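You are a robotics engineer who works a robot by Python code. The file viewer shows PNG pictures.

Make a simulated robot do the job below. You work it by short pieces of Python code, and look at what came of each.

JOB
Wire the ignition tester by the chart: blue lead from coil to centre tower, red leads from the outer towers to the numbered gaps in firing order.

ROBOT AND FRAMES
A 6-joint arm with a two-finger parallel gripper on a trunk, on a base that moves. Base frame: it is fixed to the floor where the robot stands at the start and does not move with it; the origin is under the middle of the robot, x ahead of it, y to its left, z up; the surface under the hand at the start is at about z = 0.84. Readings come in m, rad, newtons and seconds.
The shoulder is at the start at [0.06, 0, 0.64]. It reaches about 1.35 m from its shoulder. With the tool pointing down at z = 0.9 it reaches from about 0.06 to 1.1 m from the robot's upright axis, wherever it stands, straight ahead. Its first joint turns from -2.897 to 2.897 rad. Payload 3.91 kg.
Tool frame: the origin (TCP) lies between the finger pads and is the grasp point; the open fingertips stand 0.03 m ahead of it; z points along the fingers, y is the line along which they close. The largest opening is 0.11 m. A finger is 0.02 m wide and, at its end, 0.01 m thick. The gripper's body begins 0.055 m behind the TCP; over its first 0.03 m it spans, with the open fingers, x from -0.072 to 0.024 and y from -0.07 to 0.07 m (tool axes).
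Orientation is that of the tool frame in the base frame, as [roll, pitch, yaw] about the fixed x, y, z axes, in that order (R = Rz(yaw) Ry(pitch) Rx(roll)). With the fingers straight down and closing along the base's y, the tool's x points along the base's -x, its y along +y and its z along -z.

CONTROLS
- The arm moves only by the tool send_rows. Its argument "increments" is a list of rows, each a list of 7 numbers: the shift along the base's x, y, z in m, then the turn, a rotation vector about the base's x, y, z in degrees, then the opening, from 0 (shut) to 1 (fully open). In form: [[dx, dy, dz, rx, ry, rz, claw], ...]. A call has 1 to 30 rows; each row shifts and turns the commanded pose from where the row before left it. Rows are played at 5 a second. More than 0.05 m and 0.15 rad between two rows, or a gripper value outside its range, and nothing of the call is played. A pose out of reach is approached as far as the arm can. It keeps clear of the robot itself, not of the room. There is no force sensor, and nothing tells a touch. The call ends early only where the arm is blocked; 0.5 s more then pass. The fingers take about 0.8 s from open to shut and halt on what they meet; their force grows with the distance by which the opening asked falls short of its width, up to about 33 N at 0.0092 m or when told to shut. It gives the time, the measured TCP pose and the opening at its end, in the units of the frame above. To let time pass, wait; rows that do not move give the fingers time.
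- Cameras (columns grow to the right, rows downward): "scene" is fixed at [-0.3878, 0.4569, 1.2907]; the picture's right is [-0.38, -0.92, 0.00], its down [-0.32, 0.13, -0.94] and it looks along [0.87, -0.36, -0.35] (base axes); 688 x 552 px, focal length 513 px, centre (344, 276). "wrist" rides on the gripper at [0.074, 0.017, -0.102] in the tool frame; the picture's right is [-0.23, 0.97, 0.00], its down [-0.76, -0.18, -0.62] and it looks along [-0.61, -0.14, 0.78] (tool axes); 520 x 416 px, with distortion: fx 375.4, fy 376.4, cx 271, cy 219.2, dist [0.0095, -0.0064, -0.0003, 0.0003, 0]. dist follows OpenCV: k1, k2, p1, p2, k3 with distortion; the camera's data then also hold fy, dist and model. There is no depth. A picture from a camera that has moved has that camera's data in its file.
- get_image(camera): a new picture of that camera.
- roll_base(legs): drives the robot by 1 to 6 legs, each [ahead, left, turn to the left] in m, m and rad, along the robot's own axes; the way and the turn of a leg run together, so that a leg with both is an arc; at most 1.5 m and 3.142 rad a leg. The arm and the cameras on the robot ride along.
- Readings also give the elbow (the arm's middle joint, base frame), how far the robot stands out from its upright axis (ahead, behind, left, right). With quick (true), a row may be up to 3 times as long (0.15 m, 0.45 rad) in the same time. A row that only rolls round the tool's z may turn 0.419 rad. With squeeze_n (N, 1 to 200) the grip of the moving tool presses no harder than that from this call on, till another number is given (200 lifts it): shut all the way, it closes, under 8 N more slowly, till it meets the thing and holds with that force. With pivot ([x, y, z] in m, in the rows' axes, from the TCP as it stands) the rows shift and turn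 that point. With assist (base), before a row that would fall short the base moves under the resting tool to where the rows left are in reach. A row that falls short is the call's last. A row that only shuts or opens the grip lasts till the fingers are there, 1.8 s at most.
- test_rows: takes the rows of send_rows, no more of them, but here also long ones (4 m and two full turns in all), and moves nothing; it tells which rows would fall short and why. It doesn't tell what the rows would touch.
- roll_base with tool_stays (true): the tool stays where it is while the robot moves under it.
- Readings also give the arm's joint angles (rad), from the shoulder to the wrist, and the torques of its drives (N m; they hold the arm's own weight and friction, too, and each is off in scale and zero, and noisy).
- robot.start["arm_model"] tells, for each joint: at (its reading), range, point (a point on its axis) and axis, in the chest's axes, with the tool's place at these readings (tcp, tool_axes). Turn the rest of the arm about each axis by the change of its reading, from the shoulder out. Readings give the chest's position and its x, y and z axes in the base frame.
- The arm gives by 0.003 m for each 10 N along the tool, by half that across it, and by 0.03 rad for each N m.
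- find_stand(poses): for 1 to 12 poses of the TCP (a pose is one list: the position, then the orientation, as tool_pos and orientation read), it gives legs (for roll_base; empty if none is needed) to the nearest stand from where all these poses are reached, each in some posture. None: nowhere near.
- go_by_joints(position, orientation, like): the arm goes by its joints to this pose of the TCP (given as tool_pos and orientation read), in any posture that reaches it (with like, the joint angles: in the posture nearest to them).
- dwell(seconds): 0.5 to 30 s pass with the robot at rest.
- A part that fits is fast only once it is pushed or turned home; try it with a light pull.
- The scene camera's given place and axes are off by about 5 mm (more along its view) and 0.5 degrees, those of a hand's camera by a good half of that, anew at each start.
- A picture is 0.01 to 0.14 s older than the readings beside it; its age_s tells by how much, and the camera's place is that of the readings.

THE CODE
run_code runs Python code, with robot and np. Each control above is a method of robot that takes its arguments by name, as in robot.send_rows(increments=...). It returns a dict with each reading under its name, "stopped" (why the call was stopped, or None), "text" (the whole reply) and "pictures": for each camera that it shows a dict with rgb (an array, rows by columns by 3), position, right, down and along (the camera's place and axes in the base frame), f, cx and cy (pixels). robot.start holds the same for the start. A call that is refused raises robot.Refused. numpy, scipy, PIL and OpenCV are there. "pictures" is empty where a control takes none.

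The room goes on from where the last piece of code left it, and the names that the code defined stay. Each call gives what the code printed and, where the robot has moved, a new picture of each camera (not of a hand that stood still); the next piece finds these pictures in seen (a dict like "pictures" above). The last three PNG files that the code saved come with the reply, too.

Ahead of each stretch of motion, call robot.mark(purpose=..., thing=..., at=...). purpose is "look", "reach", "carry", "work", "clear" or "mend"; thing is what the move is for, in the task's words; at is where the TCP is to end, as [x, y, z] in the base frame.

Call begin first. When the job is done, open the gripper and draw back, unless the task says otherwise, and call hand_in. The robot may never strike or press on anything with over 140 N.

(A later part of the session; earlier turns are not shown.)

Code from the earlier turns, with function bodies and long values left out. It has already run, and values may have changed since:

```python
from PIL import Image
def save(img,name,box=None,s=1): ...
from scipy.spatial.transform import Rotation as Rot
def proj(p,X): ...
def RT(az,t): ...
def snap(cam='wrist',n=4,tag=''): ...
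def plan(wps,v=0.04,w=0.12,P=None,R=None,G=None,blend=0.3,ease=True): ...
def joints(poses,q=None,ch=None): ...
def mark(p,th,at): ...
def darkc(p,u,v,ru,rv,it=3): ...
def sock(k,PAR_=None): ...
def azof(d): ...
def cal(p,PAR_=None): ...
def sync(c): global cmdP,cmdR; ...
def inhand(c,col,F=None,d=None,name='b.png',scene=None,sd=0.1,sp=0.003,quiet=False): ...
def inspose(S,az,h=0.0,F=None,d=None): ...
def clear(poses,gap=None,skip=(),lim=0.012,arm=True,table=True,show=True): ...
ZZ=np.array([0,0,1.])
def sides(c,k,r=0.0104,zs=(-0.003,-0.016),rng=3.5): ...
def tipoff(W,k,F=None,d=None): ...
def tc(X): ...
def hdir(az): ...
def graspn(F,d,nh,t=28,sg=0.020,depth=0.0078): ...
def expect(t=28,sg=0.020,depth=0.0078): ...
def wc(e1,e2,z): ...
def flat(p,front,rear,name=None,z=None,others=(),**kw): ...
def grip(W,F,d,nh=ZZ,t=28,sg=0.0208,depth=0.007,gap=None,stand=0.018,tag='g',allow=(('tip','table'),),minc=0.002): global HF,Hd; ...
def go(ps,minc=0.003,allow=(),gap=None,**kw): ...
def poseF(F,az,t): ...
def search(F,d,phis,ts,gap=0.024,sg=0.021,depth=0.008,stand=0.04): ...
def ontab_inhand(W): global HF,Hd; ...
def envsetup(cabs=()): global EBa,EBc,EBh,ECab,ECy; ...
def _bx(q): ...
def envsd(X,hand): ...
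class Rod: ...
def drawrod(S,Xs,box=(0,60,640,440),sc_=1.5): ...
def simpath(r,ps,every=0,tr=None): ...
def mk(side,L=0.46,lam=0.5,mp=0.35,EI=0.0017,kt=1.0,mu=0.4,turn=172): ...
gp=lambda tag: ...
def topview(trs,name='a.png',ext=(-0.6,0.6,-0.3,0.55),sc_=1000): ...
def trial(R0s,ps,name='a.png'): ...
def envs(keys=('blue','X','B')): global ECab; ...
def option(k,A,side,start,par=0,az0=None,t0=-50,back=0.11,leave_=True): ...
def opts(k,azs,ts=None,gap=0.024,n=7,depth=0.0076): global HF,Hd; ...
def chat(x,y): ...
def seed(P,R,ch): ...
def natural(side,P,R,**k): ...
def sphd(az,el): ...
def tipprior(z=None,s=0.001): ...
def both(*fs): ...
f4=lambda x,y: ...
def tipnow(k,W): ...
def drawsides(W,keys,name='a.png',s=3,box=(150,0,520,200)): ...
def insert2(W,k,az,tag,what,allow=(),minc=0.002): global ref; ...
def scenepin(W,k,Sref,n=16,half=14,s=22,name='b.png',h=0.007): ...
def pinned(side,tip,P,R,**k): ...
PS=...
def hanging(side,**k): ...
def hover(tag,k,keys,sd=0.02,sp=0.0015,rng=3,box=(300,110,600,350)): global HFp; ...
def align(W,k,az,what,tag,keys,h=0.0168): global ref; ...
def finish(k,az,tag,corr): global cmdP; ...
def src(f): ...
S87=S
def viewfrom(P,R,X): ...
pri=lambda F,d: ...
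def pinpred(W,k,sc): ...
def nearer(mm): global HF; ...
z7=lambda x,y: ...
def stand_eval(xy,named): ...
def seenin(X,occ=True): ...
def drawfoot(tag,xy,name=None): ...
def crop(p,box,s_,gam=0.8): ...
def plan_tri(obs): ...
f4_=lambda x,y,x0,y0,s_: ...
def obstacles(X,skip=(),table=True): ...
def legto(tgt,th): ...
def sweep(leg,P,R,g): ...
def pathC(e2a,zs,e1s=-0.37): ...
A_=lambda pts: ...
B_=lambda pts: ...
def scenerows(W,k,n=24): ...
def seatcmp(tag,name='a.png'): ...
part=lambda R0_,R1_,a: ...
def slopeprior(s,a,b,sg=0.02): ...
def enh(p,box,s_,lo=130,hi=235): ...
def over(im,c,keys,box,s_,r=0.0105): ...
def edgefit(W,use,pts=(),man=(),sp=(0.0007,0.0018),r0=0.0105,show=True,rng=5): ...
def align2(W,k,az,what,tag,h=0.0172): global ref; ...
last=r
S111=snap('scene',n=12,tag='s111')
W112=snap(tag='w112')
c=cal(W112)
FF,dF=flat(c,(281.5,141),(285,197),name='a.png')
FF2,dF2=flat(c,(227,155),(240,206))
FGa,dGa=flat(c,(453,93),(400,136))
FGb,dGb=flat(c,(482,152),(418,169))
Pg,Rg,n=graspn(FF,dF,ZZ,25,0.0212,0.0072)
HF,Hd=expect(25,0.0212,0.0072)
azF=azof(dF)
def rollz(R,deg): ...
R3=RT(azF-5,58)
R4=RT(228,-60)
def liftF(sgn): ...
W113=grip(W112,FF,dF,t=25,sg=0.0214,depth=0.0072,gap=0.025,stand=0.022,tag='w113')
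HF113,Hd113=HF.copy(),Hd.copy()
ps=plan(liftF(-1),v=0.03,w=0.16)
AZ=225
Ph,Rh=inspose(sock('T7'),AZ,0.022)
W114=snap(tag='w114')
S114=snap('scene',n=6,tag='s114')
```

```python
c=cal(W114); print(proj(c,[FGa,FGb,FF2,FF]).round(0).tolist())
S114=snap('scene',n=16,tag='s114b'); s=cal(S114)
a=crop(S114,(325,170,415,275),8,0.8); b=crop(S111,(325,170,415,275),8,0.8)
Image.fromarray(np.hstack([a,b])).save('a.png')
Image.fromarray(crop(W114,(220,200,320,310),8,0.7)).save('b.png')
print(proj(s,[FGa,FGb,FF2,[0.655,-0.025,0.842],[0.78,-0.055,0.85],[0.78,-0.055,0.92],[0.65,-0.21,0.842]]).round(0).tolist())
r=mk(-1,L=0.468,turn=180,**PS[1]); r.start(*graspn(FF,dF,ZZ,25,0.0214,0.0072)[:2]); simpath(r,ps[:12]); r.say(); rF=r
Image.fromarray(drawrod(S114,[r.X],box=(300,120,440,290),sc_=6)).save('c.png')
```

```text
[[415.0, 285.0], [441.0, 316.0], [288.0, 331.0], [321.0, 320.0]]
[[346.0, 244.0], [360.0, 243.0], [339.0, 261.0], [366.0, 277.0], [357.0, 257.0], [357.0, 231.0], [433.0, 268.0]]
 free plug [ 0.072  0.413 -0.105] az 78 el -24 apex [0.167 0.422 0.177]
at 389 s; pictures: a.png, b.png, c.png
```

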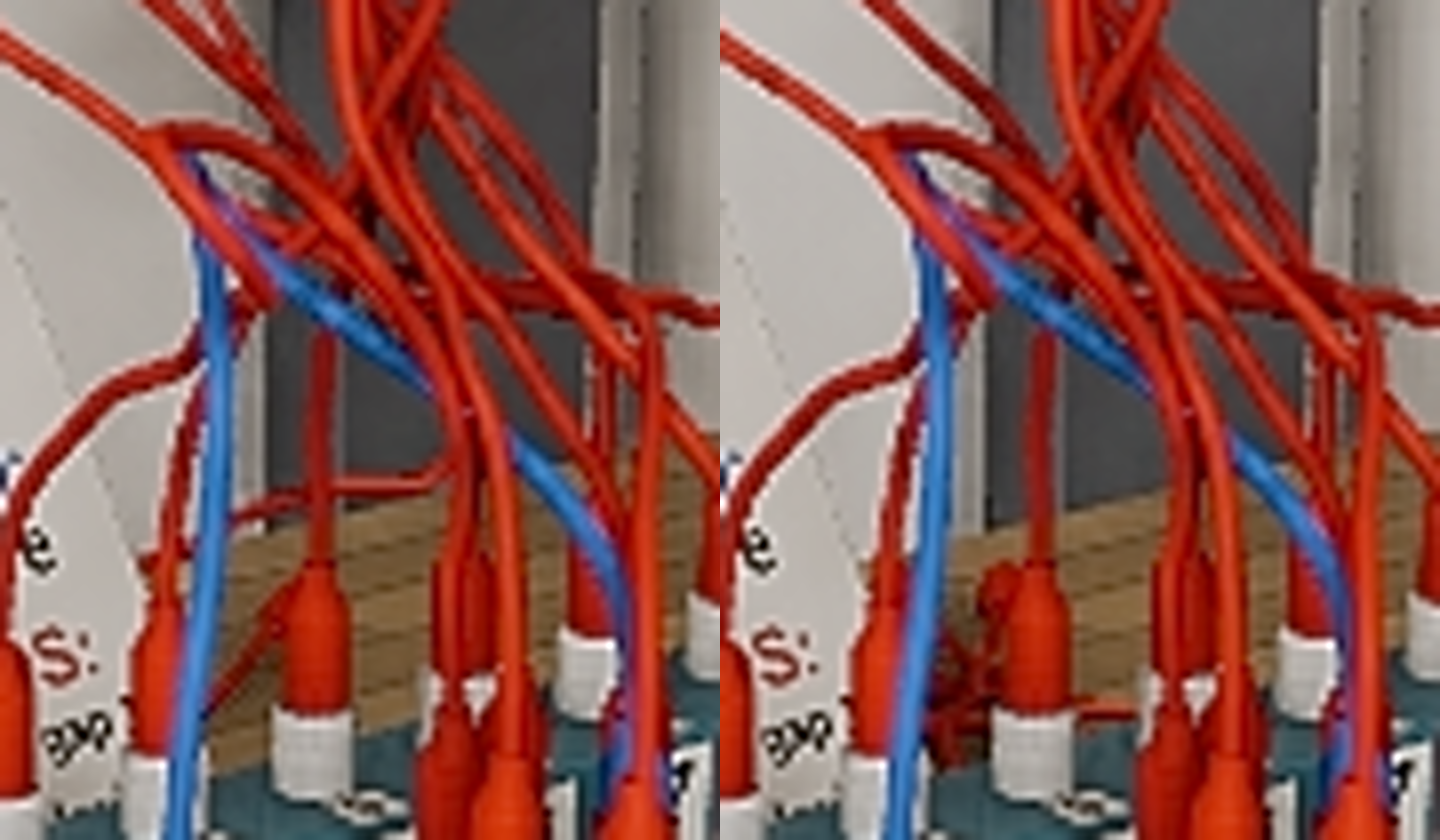

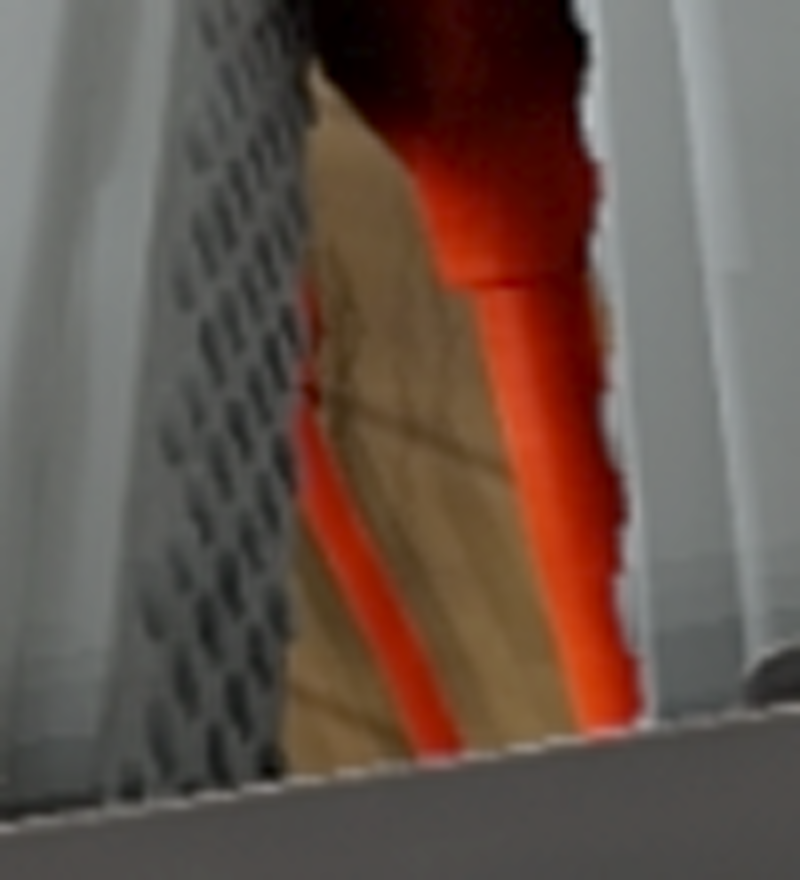

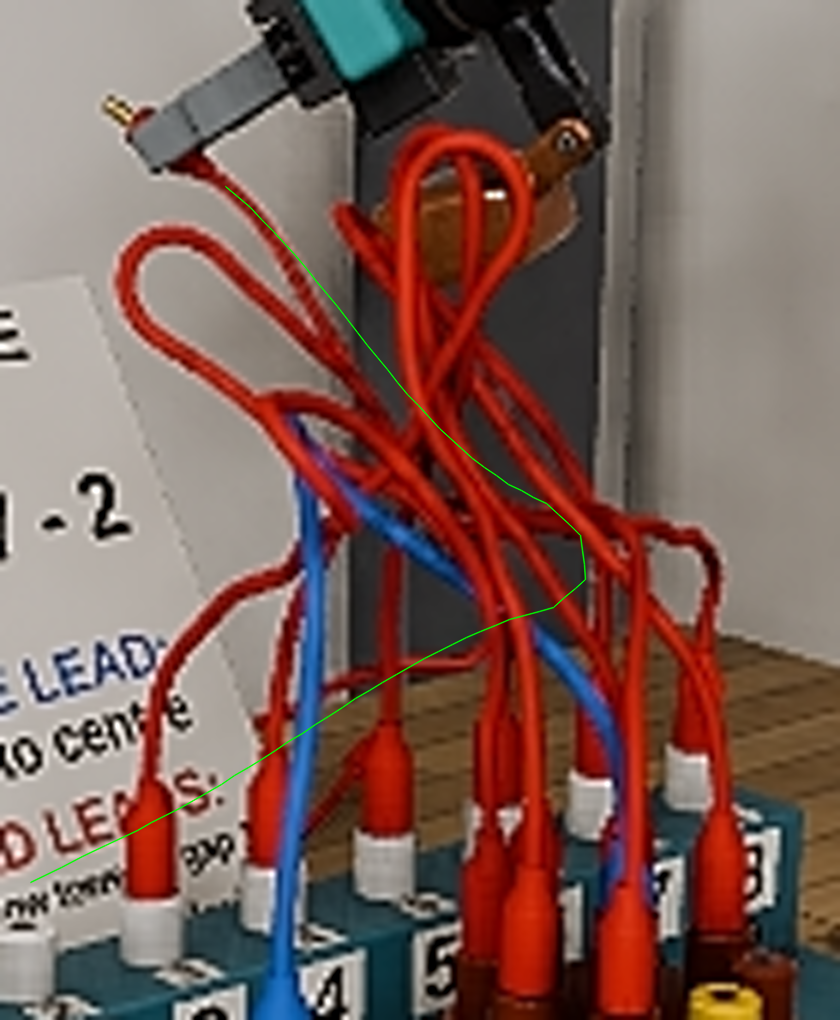

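```python
envs(('blue','X','B','H','D','E'))
wpR=[(FF+dF*0.0+[0,0,0.40]-rollz(RT(azF-6,60),-90)@HF,rollz(RT(azF-6,60),-90),0),(*poseF([0.74,-0.11,1.29],228,-60),0)]
wpC=[(*poseF(wc(0.34,0.15,1.27),235,-58),0),(*poseF(wc(0.33,0.0,1.17),232,-58),0),(*poseF(wc(0.22,-0.08,1.07),228,-60),0),(Ph+hdir(AZ)*0.09+[0,0,0.035],Rh,0),(Ph+[0,0,0.01],Rh,0),(Ph,Rh,0)]
ps2=plan(wpR+wpC,v=0.04,w=0.16); print(len(ps2)); clear(ps2,lim=0.04); print(np.degrees(joints(ps2)[::3]).round(0))
rs,trs=trial([rF],ps2+[(*inspose(sock('T7'),AZ,0),0)])
print([tc(X[-1]).tolist() for X in trs[0][::3]])
```

```text
41
close: tip-plugT6 10.1@40, tip-~E 12.3@40, tip-T7 23.9@40, tip-T0 24.4@40, tip-T6 27.2@40, tip-plugC 27.5@40, finger-plugT6 30.9@40, tip-~blue 31.2@40, tip-plugT1 33.0@40, finger-~E 33.4@40, tip-~H 36.1@40, finger-T7 38.1@40, tip-plugT5 39.2@40, tip-C 39.5@40, finger-T0 39.5@40
[[ -9.  19.  67.  42.  51. 120.]
 [ -9.  18.  65.  41.  53.  95.]
 [ -8.  18.  61.  41.  56.  69.]
 [ -7.  18.  58.  41.  59.  43.]
 [ -5.  16.  59.  43.  61.  14.]
 [ -3.  14.  60.  44.  63. -14.]
 [ -1.  13.  60.  45.  66. -42.]
 [  5.   7.  67.  50.  72. -59.]
 [ 15.   1.  76.  54.  81. -68.]
 [ 20.  -9.  93.  56.  80. -76.]
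 [ 22. -19. 108.  58.  77. -81.]
 [ 17. -30. 123.  59.  67. -80.]
 [ -3. -38. 133.  58.  47. -71.]
 [-20. -31. 134.  58.  27. -67.]]
 free plug [ 0.285  0.073 -0.102] az 286 el -38 apex [0.129 0.106 0.118]
[[0.063, 0.418, -0.109], [0.063, 0.417, -0.109], [0.071, 0.416, -0.109], [0.166, 0.41, -0.109], [0.302, 0.413, -0.102], [0.314, 0.407, -0.056], [0.314, 0.399, -0.01], [0.287, 0.382, 0.01], [0.315, 0.282, -0.006], [0.329, 0.183, -0.055], [0.323, 0.102, -0.108], [0.32, 0.094, -0.109], [0.314, 0.086, -0.109], [0.303, 0.077, -0.109], [0.296, 0.074, -0.109]]
at 389 s; pictures: a.png
```

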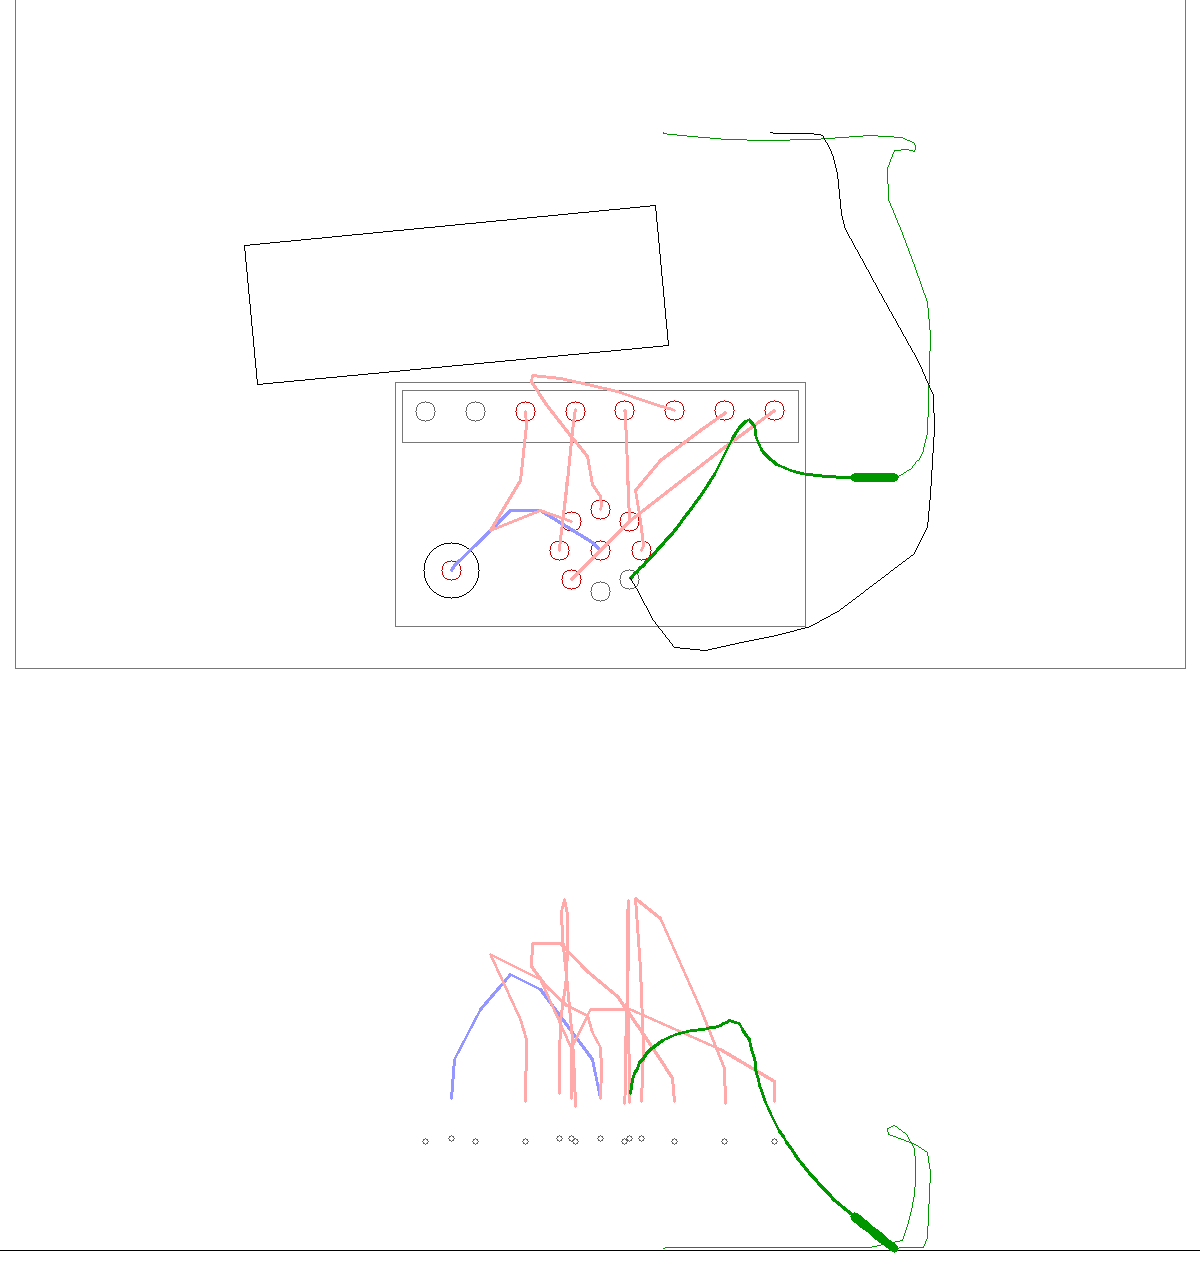

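```python
def wpRoll(z1,z2):
    Ra=rollz(RT(azF-8,66),-25); Rb=rollz(RT(azF-8,66),-100)
    return [(np.array([0.81,0.0,z1])-Ra@HF,Ra,0),(np.array([0.77,-0.03,z2])-Rb@HF,Rb,0),(*poseF([0.70,-0.14,1.30],228,-62),0)]
wpC=[(*poseF(wc(0.33,0.12,1.26),235,-58),0),(*poseF(wc(0.32,-0.01,1.17),232,-58),0),(*poseF(wc(0.22,-0.08,1.07),228,-60),0),(Ph+hdir(AZ)*0.09+[0,0,0.035],Rh,0),(Ph+[0,0,0.01],Rh,0),(Ph,Rh,0)]
ps2=plan(wpRoll(1.35,1.36)+wpC,v=0.04,w=0.2 if False else 0.145); print(len(ps2)); clear(ps2,lim=0.04); print(np.degrees(joints(ps2)[::3]).round(0))
rs,trs=trial([rF],ps2[:28])
print([tc(X[-1]).tolist() for X in trs[0][::2]])
print(tc(FGa),tc(FGb),tc([0.8,-0.07,0.84]),tc([0.655,-0.025,0.84]))
```

```text
44
close: tip-plugT6 10.1@43, tip-~E 12.3@43, tip-T7 23.9@43, tip-T0 24.4@43, tip-T6 27.2@43, tip-plugC 27.5@43, finger-plugT6 30.9@43, tip-~blue 31.2@43, tip-plugT1 33.0@43, finger-~E 33.4@43, tip-~H 36.1@43, finger-T7 38.1@43, tip-plugT5 39.2@43, tip-C 39.5@43, finger-T0 39.5@43
[[ -9.  18.  66.  42.  51. 123.]
 [ -9.  19.  55.  40.  56. 118.]
 [ -8.  19.  47.  40.  59. 103.]
 [ -7.  18.  48.  40.  60.  78.]
 [ -7.  17.  49.  41.  61.  53.]
 [ -5.  15.  52.  43.  61.  25.]
 [ -2.  12.  58.  46.  63.  -4.]
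 [  1.  10.  62.  48.  65. -32.]
 [  4.   6.  68.  50.  69. -57.]
 [ 13.  -0.  77.  54.  79. -67.]
 [ 20.  -9.  92.  56.  80. -75.]
 [ 22. -19. 108.  57.  77. -81.]
 [ 17. -29. 123.  59.  67. -80.]
 [ -3. -38. 133.  58.  47. -71.]
 [-20. -31. 134.  58.  27. -67.]]
 free plug [0.32  0.25  0.001] az 239 el -87 apex [0.312 0.179 0.383]
[[0.063, 0.418, -0.109], [0.063, 0.417, -0.109], [0.08, 0.41, -0.109], [0.216, 0.367, -0.091], [0.237, 0.369, -0.076], [0.256, 0.372, -0.059], [0.271, 0.376, -0.039], [0.283, 0.378, -0.017], [0.298, 0.375, -0.004], [0.313, 0.366, 0.004], [0.324, 0.357, 0.013], [0.331, 0.347, 0.021], [0.331, 0.341, 0.028], [0.316, 0.313, 0.012], [0.321, 0.249, -0.011]]
[ 0.255  0.486 -0.103] [ 0.29   0.465 -0.103] [ 0.221  0.389 -0.111] [ 0.137  0.262 -0.111]
at 389 s; pictures: a.png
```

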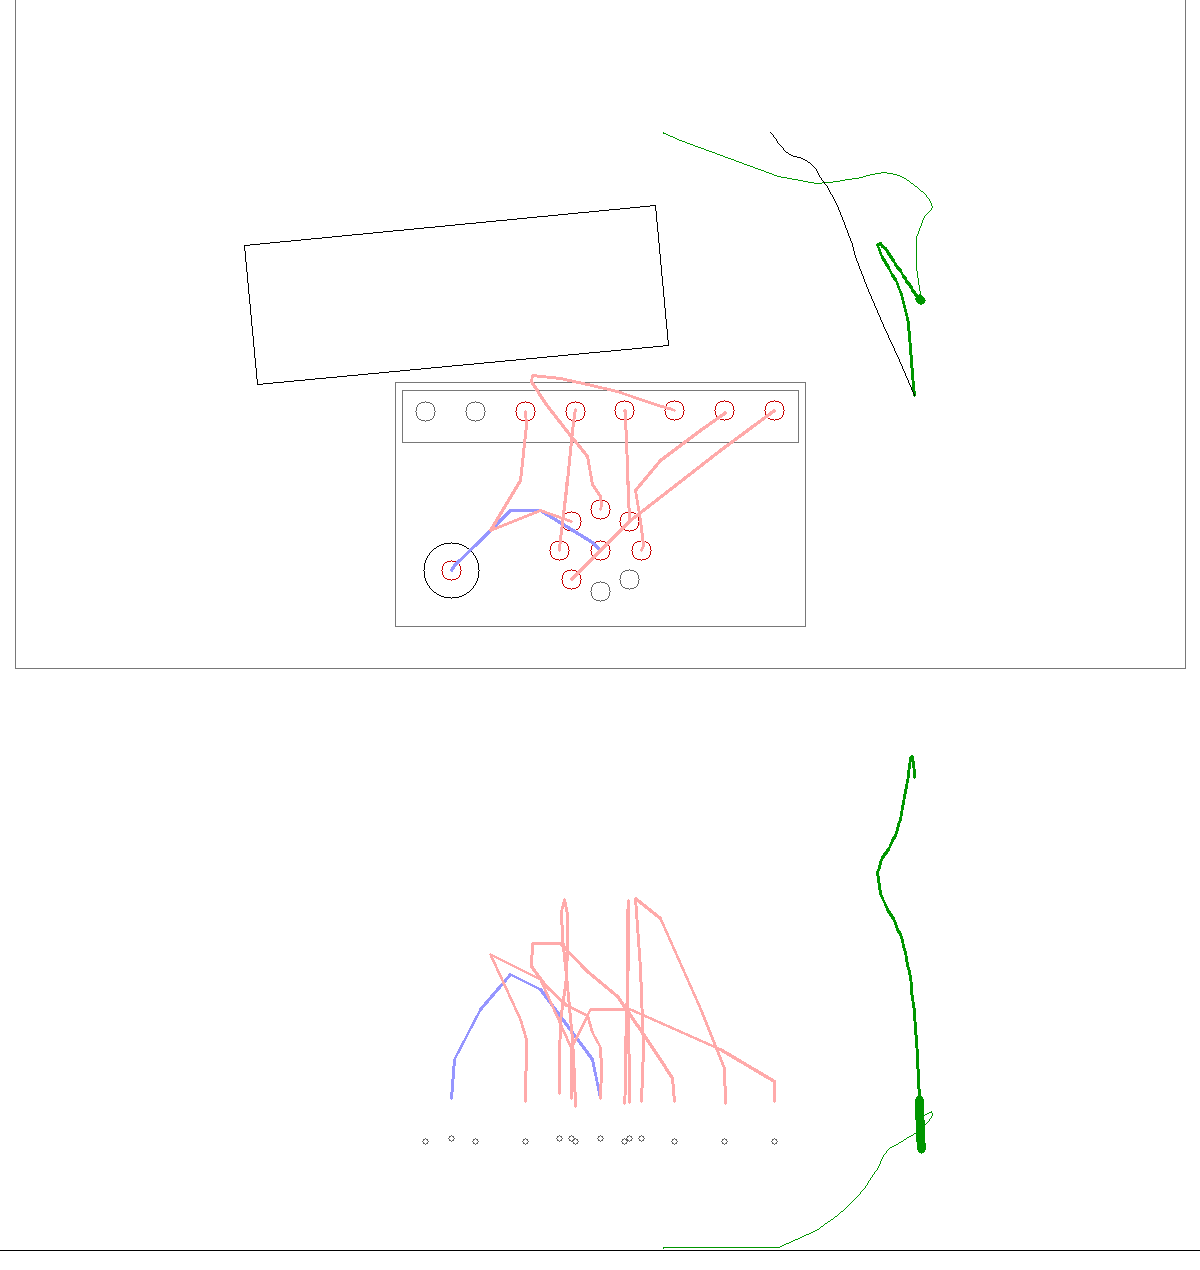

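```python
Ra=rollz(RT(azF-8,68),-8); Rb=rollz(RT(azF-8,66),-100)
wpR=[(np.array([0.845,0.065,1.375])-Ra@HF,Ra,0),(np.array([0.775,-0.02,1.36])-Rb@HF,Rb,0),(*poseF([0.68,-0.15,1.29],228,-62),0)]
ps2=plan(wpR+wpC,v=0.04,w=0.145); print(len(ps2)); clear(ps2,lim=0.04); print(np.degrees(joints(ps2)[:20:2]).round(0))
rs,trs=trial([rF],ps2[:16],name=None)
print([tc(X[-1]).tolist() for X in trs[0]]); print([tc(p[0]).tolist() for p in ps2[24:34]])
```

```text
46
close: tip-plugT6 10.1@45, tip-~E 12.3@45, tip-T7 23.9@45, tip-T0 24.4@45, tip-T6 27.2@45, tip-plugC 27.5@45, finger-plugT6 30.9@45, tip-~blue 31.2@45, tip-plugT1 33.0@45, finger-~E 33.4@45, tip-~H 36.1@45, finger-T7 38.1@45, tip-plugT5 39.2@45, tip-C 39.5@45, finger-T0 39.5@45
[[-10.  19.  66.  42.  51. 125.]
 [-11.  21.  56.  40.  53. 130.]
 [-12.  24.  43.  37.  57. 136.]
 [-12.  27.  33.  35.  60. 133.]
 [-11.  25.  37.  36.  60. 114.]
 [-10.  23.  40.  37.  60.  96.]
 [ -9.  21.  43.  38.  60.  78.]
 [ -8.  19.  45.  39.  61.  60.]
 [ -7.  18.  48.  40.  61.  42.]
 [ -5.  15.  53.  43.  61.  22.]]
 free plug [ 0.267  0.39  -0.01 ] az 141 el -87 apex [0.196 0.392 0.418]
[[0.063, 0.418, -0.109], [0.063, 0.418, -0.109], [0.062, 0.418, -0.109], [0.062, 0.418, -0.109], [0.063, 0.417, -0.109], [0.096, 0.408, -0.108], [0.139, 0.404, -0.086], [0.149, 0.404, -0.074], [0.164, 0.402, -0.072], [0.179, 0.401, -0.068], [0.193, 0.4, -0.064], [0.207, 0.398, -0.058], [0.221, 0.396, -0.052], [0.233, 0.395, -0.045], [0.245, 0.393, -0.038], [0.256, 0.391, -0.03], [0.266, 0.389, -0.021], [0.266, 0.389, -0.021]]
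[[0.257, 0.259, 0.377], [0.266, 0.246, 0.371], [0.276, 0.231, 0.364], [0.292, 0.202, 0.357], [0.31, 0.167, 0.349], [0.328, 0.132, 0.342], [0.341, 0.098, 0.33], [0.34, 0.065, 0.309], [0.338, 0.032, 0.286], [0.335, -0.001, 0.264]]
at 389 s; pictures: none, as the robot has not moved
```

```python
go(ps2[:33]); ps2rest=ps2[33:]
W115=snap(tag='w115'); S115=snap('scene',n=6,tag='s115')
Image.fromarray(crop(W115,(0,0,520,340),2.4,0.9)[::-1,::-1]).save('a.png'); save(S115['rgb'],'b.png',(300,40,620,340),3.6)
```

```text
close: 
t 396.6 stopped None pos [ 0.5842 -0.2423  1.2902] err mm [ 1.4  2.5 -2.4] rot err deg [-0.08  0.28 -0.27] gap 0.0156 q [ 12.  -0.  78.  54.  78. -67.]
t 397.9 stopped None pos [ 0.4911 -0.2785  1.2341] err mm [ 1.9  3.1 -3.2] rot err deg [-0.16  0.49 -0.05] gap 0.0156 q [ 19.  -9.  92.  55.  80. -75.]
at 399 s; pictures: scene, wrist, a.png, b.png
```

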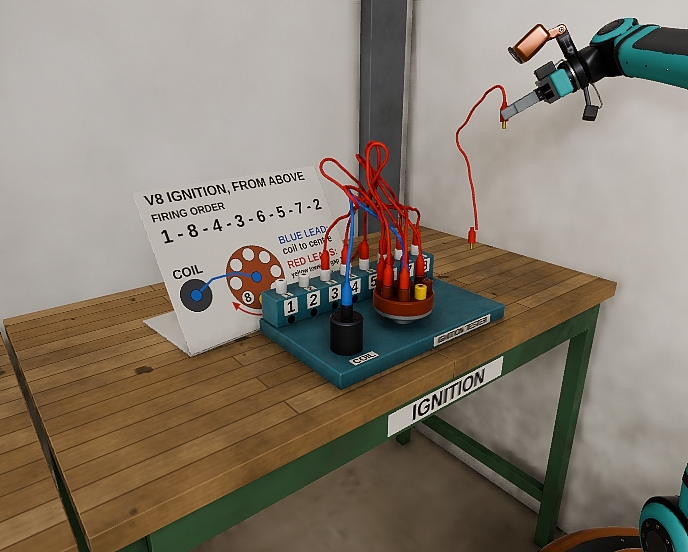

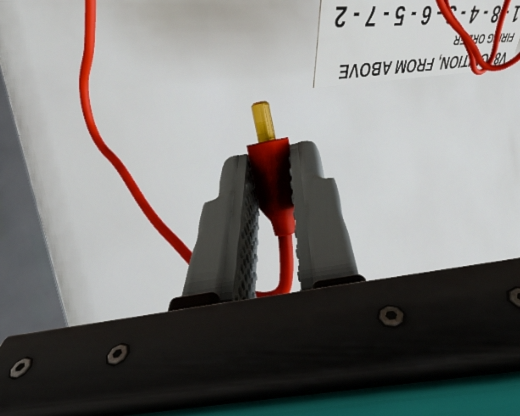

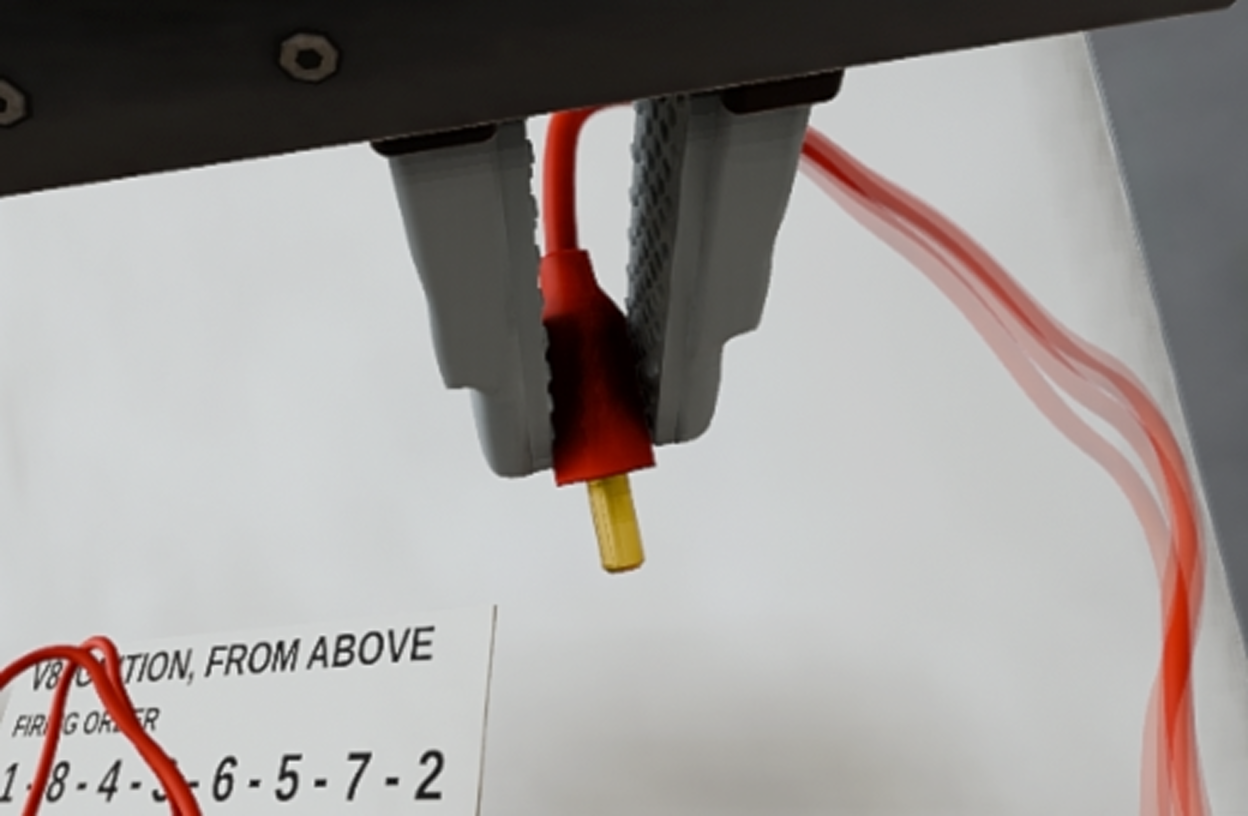

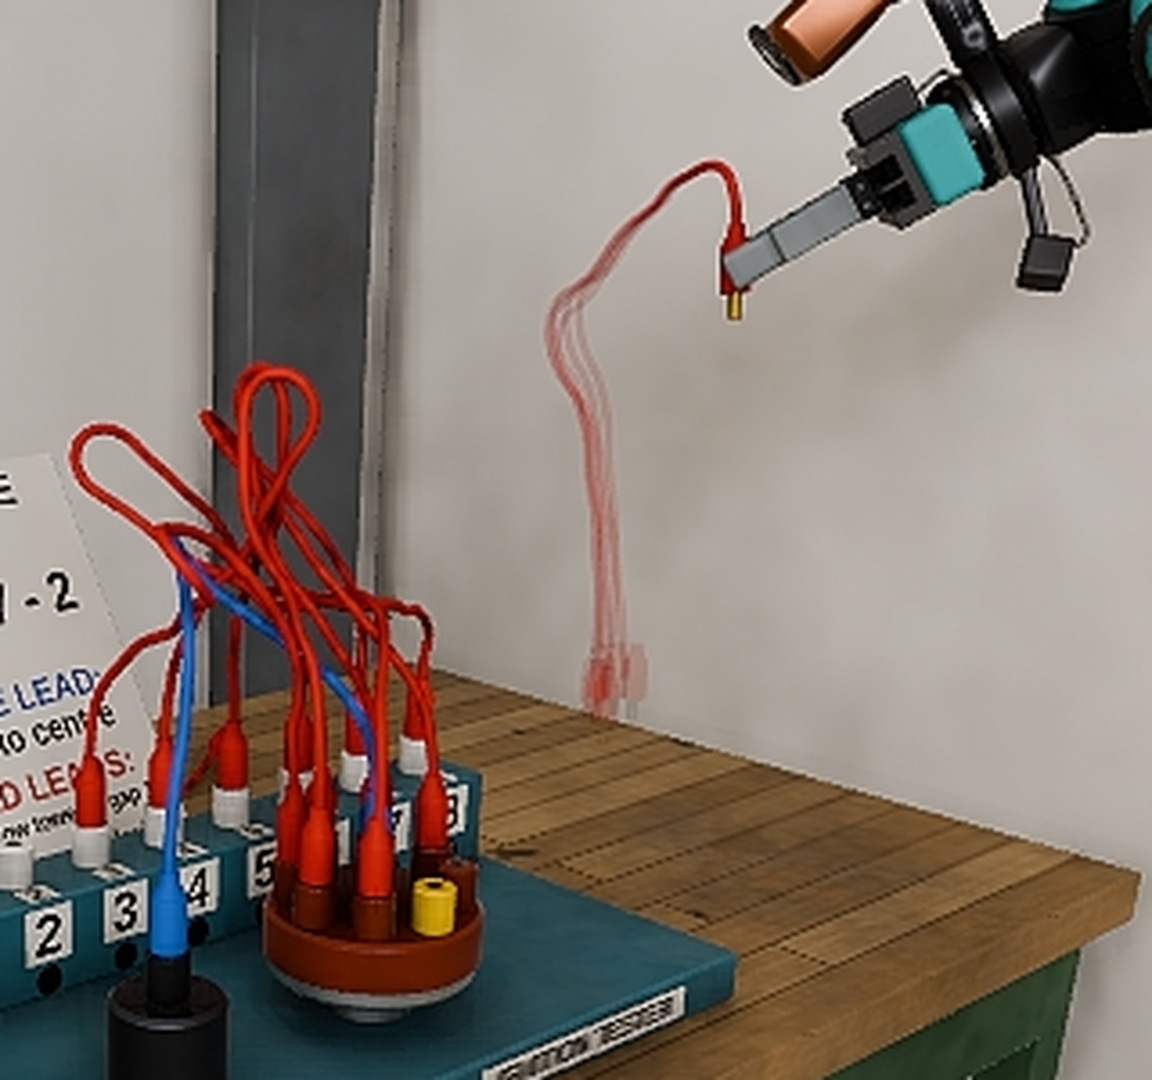

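```python
HF,Hd=inhand(cal(W115),'red',F=HF113,d=Hd113,sd=0.015,sp=0.0006,name=None); sync(cal(W115))
AZ=222; Ph,Rh=inspose(sock('T7'),AZ,0.022)
wpC=[(*poseF(wc(0.335,-0.05,1.17),228,-60),0),(*poseF(wc(0.22,-0.10,1.08),226,-62),0),(Ph+hdir(AZ)*0.07+[0,0,0.035],Rh,0),(Ph+[0,0,0.008],Rh,0)]
ps3=plan(wpC,v=0.035,w=0.12)+[(Ph,Rh,0)]; print(len(ps3)); clear(ps3,lim=0.04); print(np.degrees(joints(ps3)[::2]).round(0))
Rs=[hanging(-1,L=0.468,turn=180,**PS[i]) for i in (0,2)]
Image.fromarray(drawrod(S115,[r.X for r in Rs],box=(300,40,620,340),sc_=3)).save('b.png')
rs,trs=trial(Rs,ps3+[(*inspose(sock('T7'),AZ,0),0)])
```

```text
plug F [ 0.5037 -0.2611  1.2081] d [-0.0815 -0.0809 -0.9934] az -135.2 el -83.4 n 123 rms 0.17 {}
in hand F [0.0113 0.     0.0322] d [0.8996 0.0122 0.4365] angle 25.9 tip [0.0247 0.0002 0.0387]
sync [ 1.9  3.4 -2.4] [-0.16  0.46 -0.1 ]
17
close: tip-plugT6 10.2@16, tip-~E 12.4@16, tip-T7 24.3@16, tip-T0 24.7@16, tip-plugC 26.5@16, tip-T6 28.0@16, tip-~blue 29.9@16, finger-plugT6 31.5@16, tip-plugT1 32.6@16, finger-~E 34.1@16, tip-~H 35.8@16, finger-T7 38.5@16, tip-C 38.8@16, finger-T0 39.0@16, tip-plugT5 39.6@16
[[ 20. -10.  94.  56.  80. -76.]
 [ 26. -16. 102.  58.  80. -79.]
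 [ 27. -22. 110.  59.  78. -81.]
 [ 23. -28. 118.  60.  73. -81.]
 [ 16. -33. 125.  60.  64. -78.]
 [  2. -36. 130.  57.  50. -71.]
 [-14. -38. 134.  51.  34. -59.]
 [-22. -32. 134.  51.  24. -58.]
 [-24. -30. 134.  54.  21. -62.]]
 free plug [ 0.253 -0.008 -0.102] az 255 el -42 apex [0.138 0.096 0.12 ]
 free plug [ 0.314  0.017 -0.101] az 285 el -43 apex [0.199 0.039 0.137]
at 399 s; pictures: b.png, a.png
```

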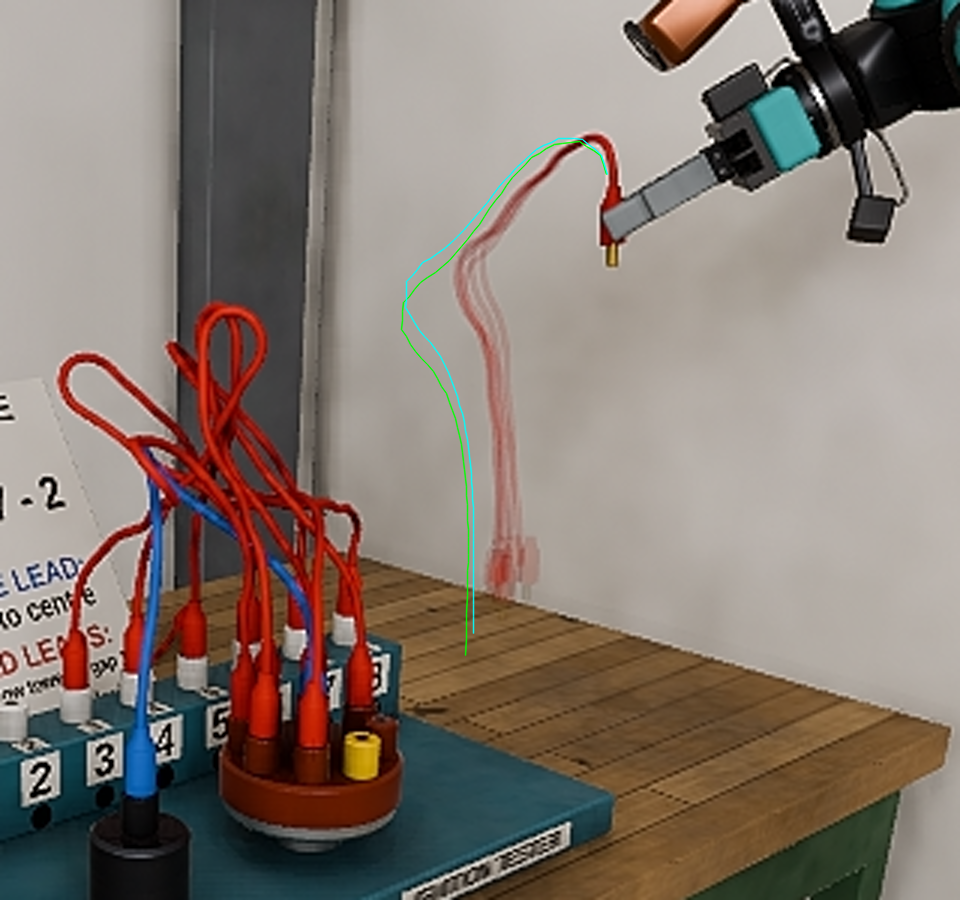

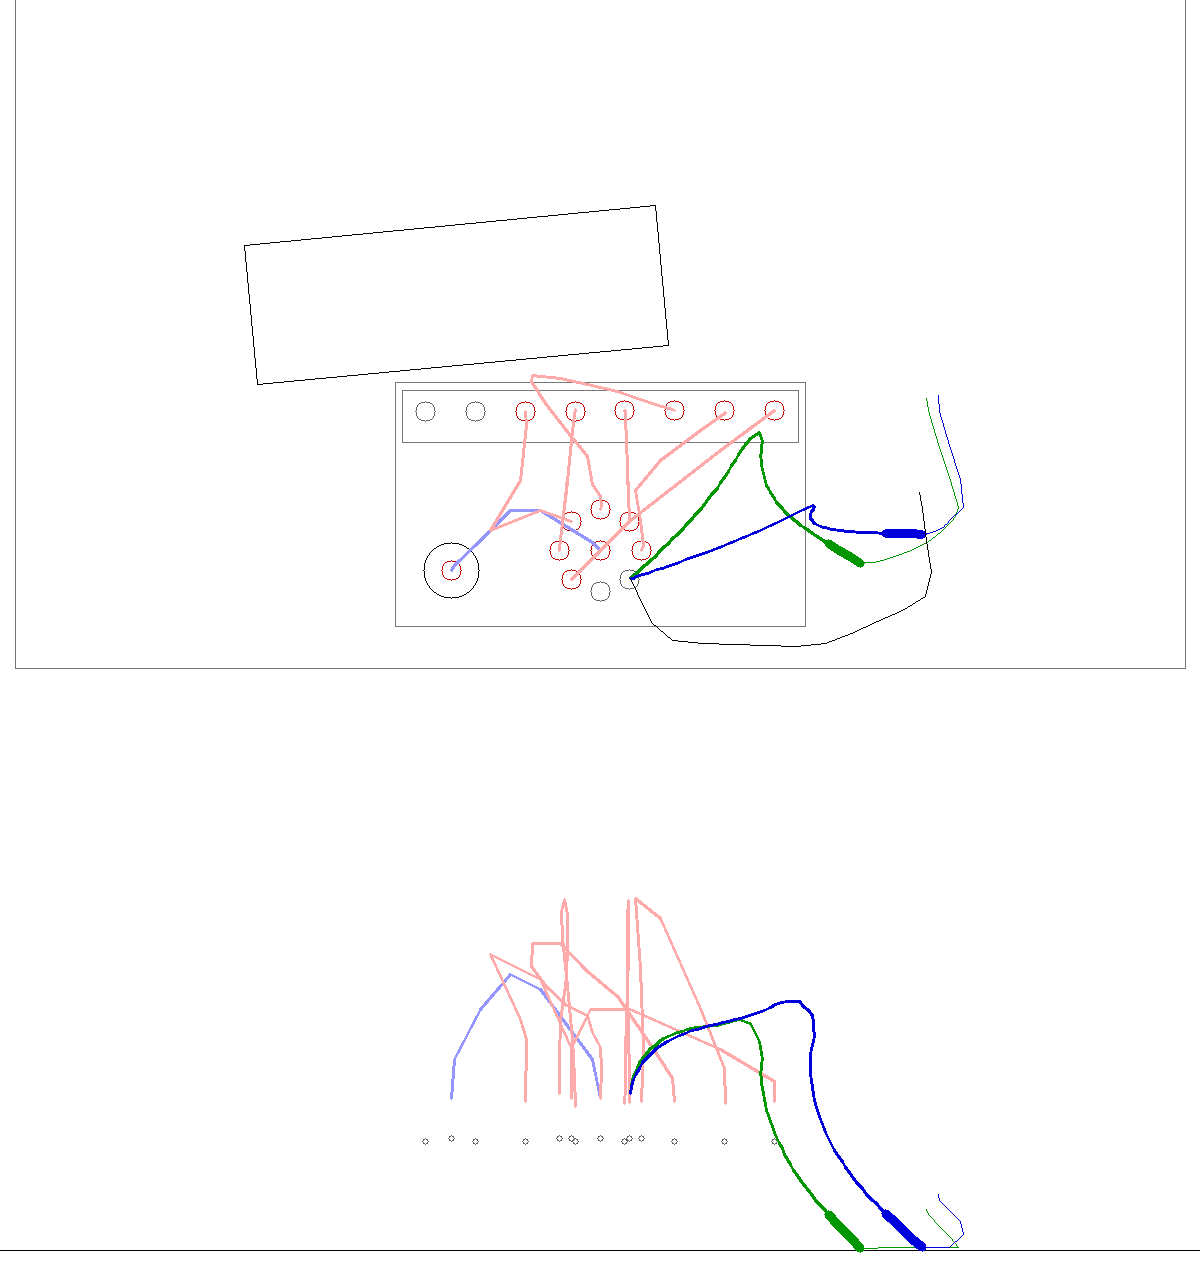

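```python
go(ps3)
W116=snap(tag='w116',n=6); S116=snap('scene',n=8,tag='s116')
drawsides(W116,['T7','T0','T6','T1','C','G4','G5','G3','G2'],name='a.png',s=2.5,box=(0,0,520,240)); save(S116['rgb'],'b.png',(300,110,600,370),4)
c=cal(W116); print({k:[None if x is None else (round(float(x[1]),2),int(x[2]),round(float(x[3]),2)) for x in sides(c,k,r=0.0105,rng=4)] for k in['T7','T0','T6','T1','C','G2','G3','G4','G5','G6','G7']})
```

```text
close: tip-plugT6 10.2@16
t 405.3 stopped None pos [ 0.3263 -0.0184  0.9974] err mm [-0.9 -0.5  0.3] rot err deg [ 0.   -0.25 -0.15] gap 0.0156 q [-24. -30. 134.  54.  21. -61.]
{'T7': [(0.39, 16, 0.2), (-0.19, 16, 0.15)], 'T0': [(0.58, 16, 1.32), (-0.63, 16, 0.17)], 'T6': [(-2.26, 13, 0.07), (-0.55, 11, 0.61)], 'T1': [(2.83, 16, 0.86), None], 'C': [None, None], 'G2': [None, (0.02, 16, 0.49)], 'G3': [None, None], 'G4': [None, None], 'G5': [None, (-0.29, 11, 0.78)], 'G6': [(-0.73, 14, 0.21), (-0.42, 16, 0.34)], 'G7': [(-0.19, 11, 0.12), (-0.3, 14, 0.49)]}
at 406 s; pictures: scene, wrist, a.png, b.png
```

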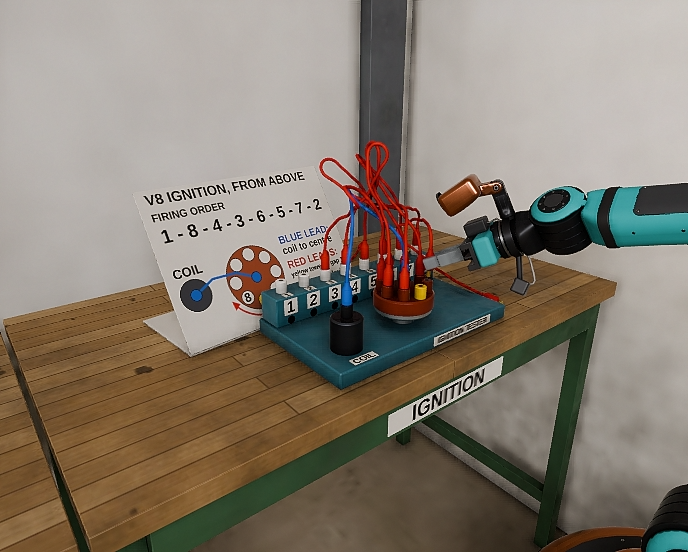

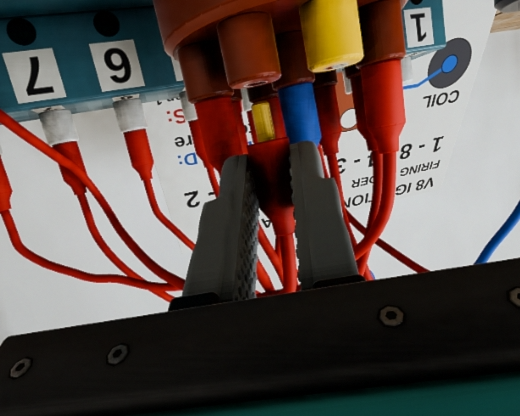

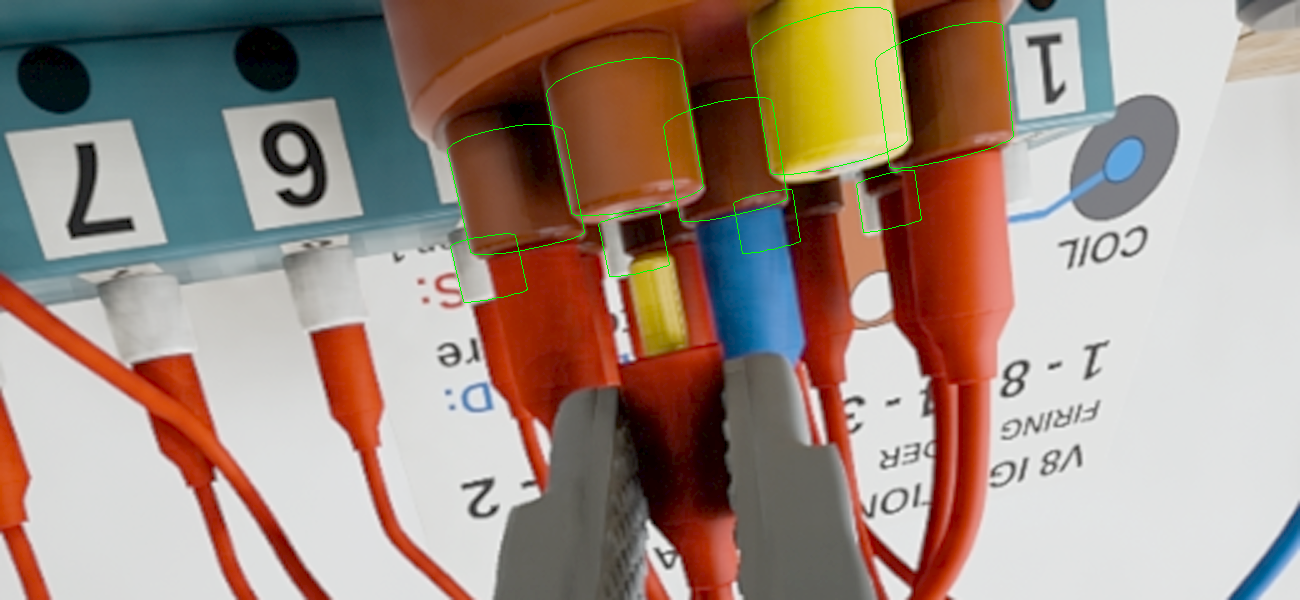

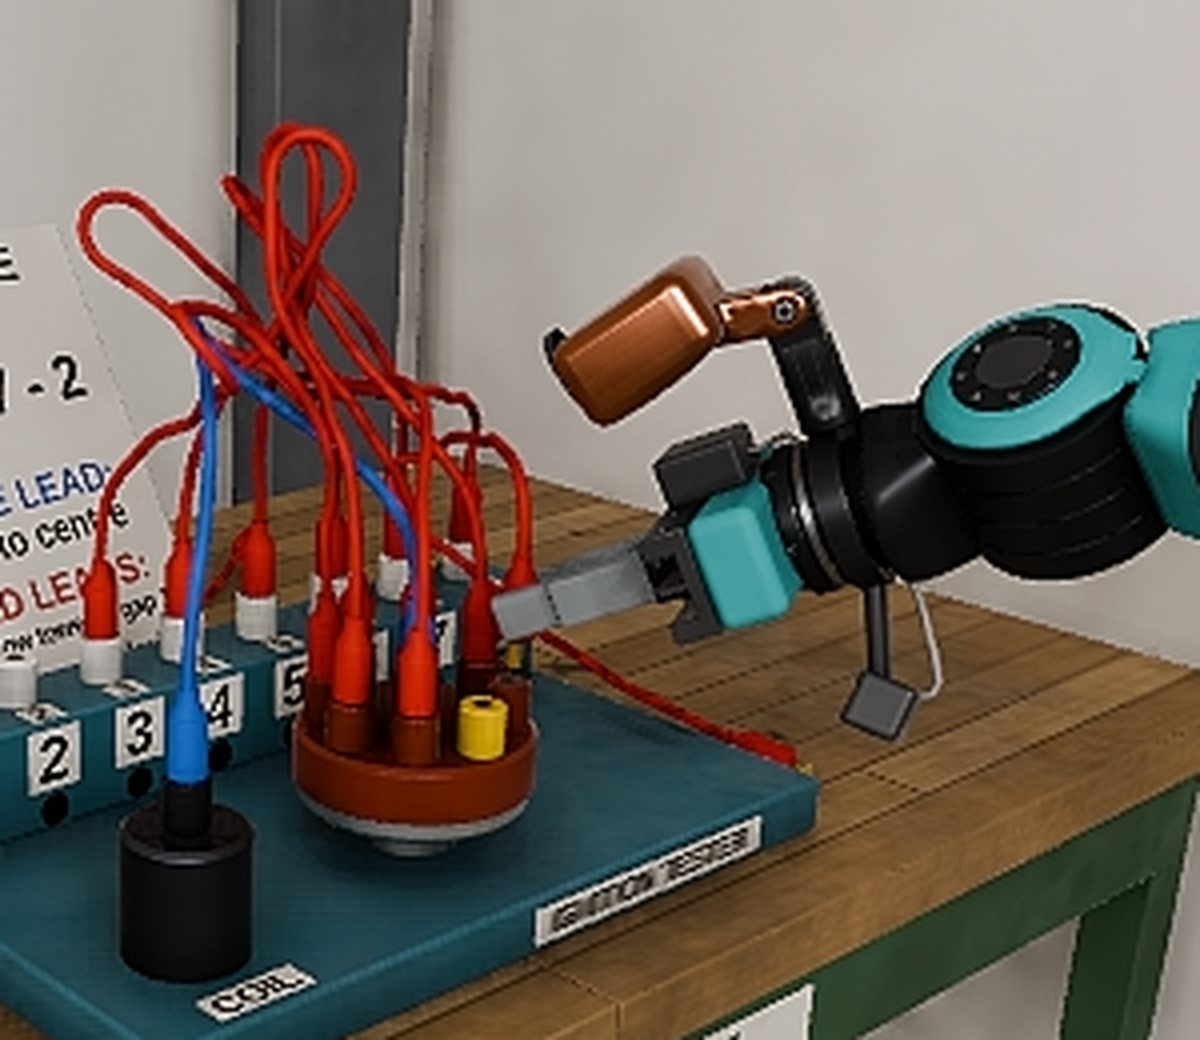

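```python
use7=[('T7',0),('T7',1),('T0',0),('T0',1),('T6',1),('G2',1),('G5',1),('G6',0),('G6',1),('G7',1)]
edgefit(W116,use7,rng=3)
HF,Hd=inhand(cal(W116),'red',sd=0.015,sp=0.0006,name=None); tipoff(W116,'T7')
S116b=scenerows(W116,'T7',n=20); sc=cal(S87); print('hole',darkc(sc,*proj(sc,sock('T7'))[0],2.5,1.2))
```

```text
T7/0 -0.06 g0.2; T7/1 0.16 g0.2; T0/0 0.04 g1.3; T0/1 -0.03 g0.2; T6/1 -0.01 g0.6; G2/1 0.10 g0.5; G5/1 -0.03 g0.8; G6/0 -0.63 g0.2; G6/1 -0.10 g0.3; G7/1 -0.01 g0.5; 
 [-0.31  0.1  -0.18  0.17  0.54  0.05 10.5 ] +- [0.18 0.68 0.24]
plug F [ 0.3438 -0.003   0.9737] d [ 0.0039 -0.0079 -1.    ] az -63.6 el -89.5 n 121 rms 0.28 {}
in hand F [ 0.0112 -0.      0.0321] d [0.9022 0.0064 0.4312] angle 25.5 tip [0.0246 0.0001 0.0386]
T7 tip - hole mm [-1.3 -1.1  7.9] face z 22.8 axis [ 0.004 -0.008 -1.   ]
[[428.09, 269.92], [427.94, 272.53], [427.83, 274.61], [426.6, 279.51], [426.28, 284.66]]
     [421 422 423 424 425 426 427 428 429 430 431 432 433]
269 [ 35  29  20  14  27  99 109 104  84  51  34  34  37] [34 22 20 12 11 12 14 16 18]
270 [ 35  29  19  42 110  86  32  14  17  10  25  21 109] [31 24 17 18 26 20 23 15 18]
271 [ 33  27  20  74  81  61  60  90  76  62  30  25 110] [32 20 14 24 46 60 54 32 12]
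272 [ 32  30  20  29  17  18  69 100  75  58  26  23  79] [31 18 13 22 61 78 66 33  6]
273 [31 30 21  8  2 46 81 98 76 53 23 40 95] [30 13  4 39 71 87 70 32  6]
274 [32 32 19 25 62 51 82 97 89 46 16 37 93] [28 22 24 48 78 90 71 32  6]
275 [17 13 12 24 19 66 89 94 92 20 16 32 90] [20 22 25 50 76 86 68 24  6]
276 [ 39  44  36  14  37  23  87 100 110  32  10  31  80] [26 21 22 30 58 66 52 23  4]
277 [11 11  9  8 12  5 21  9  6  5  7 38 76] [15 14 17  8 27 14  9  6  0]
278 [13 11 10 27 37 43 52  4 21 10 14  8 37] [17 22 18 15 16  7 14  8  0]
279 [13 22 21 68 33 29 30 53 62 41 15 17 44] [26 24 18 15 14 15 18 16 10]
280 [ 6 23 40 54 28 26 19 41 52 47 46 86 21] [32 29 24 21 19 22 25 28 23]
281 [13 48 34 34 44 49 49 44 44 43 34 64 40] [34 35 32 32 32 32 34 36 31]
282 [ 8  9 12 30 35 41 34 42 29 26 25 41 39] [20 37 38 40 40 42 41 38 34]
283 [13 13  8 16 23 30 38 39 35 34 28 46 34] [13 24 33 42 44 45 46 42 34]
hole (np.float64(426.2918124928275), np.float64(279.42512202098175))
at 406 s; pictures: b.png
```

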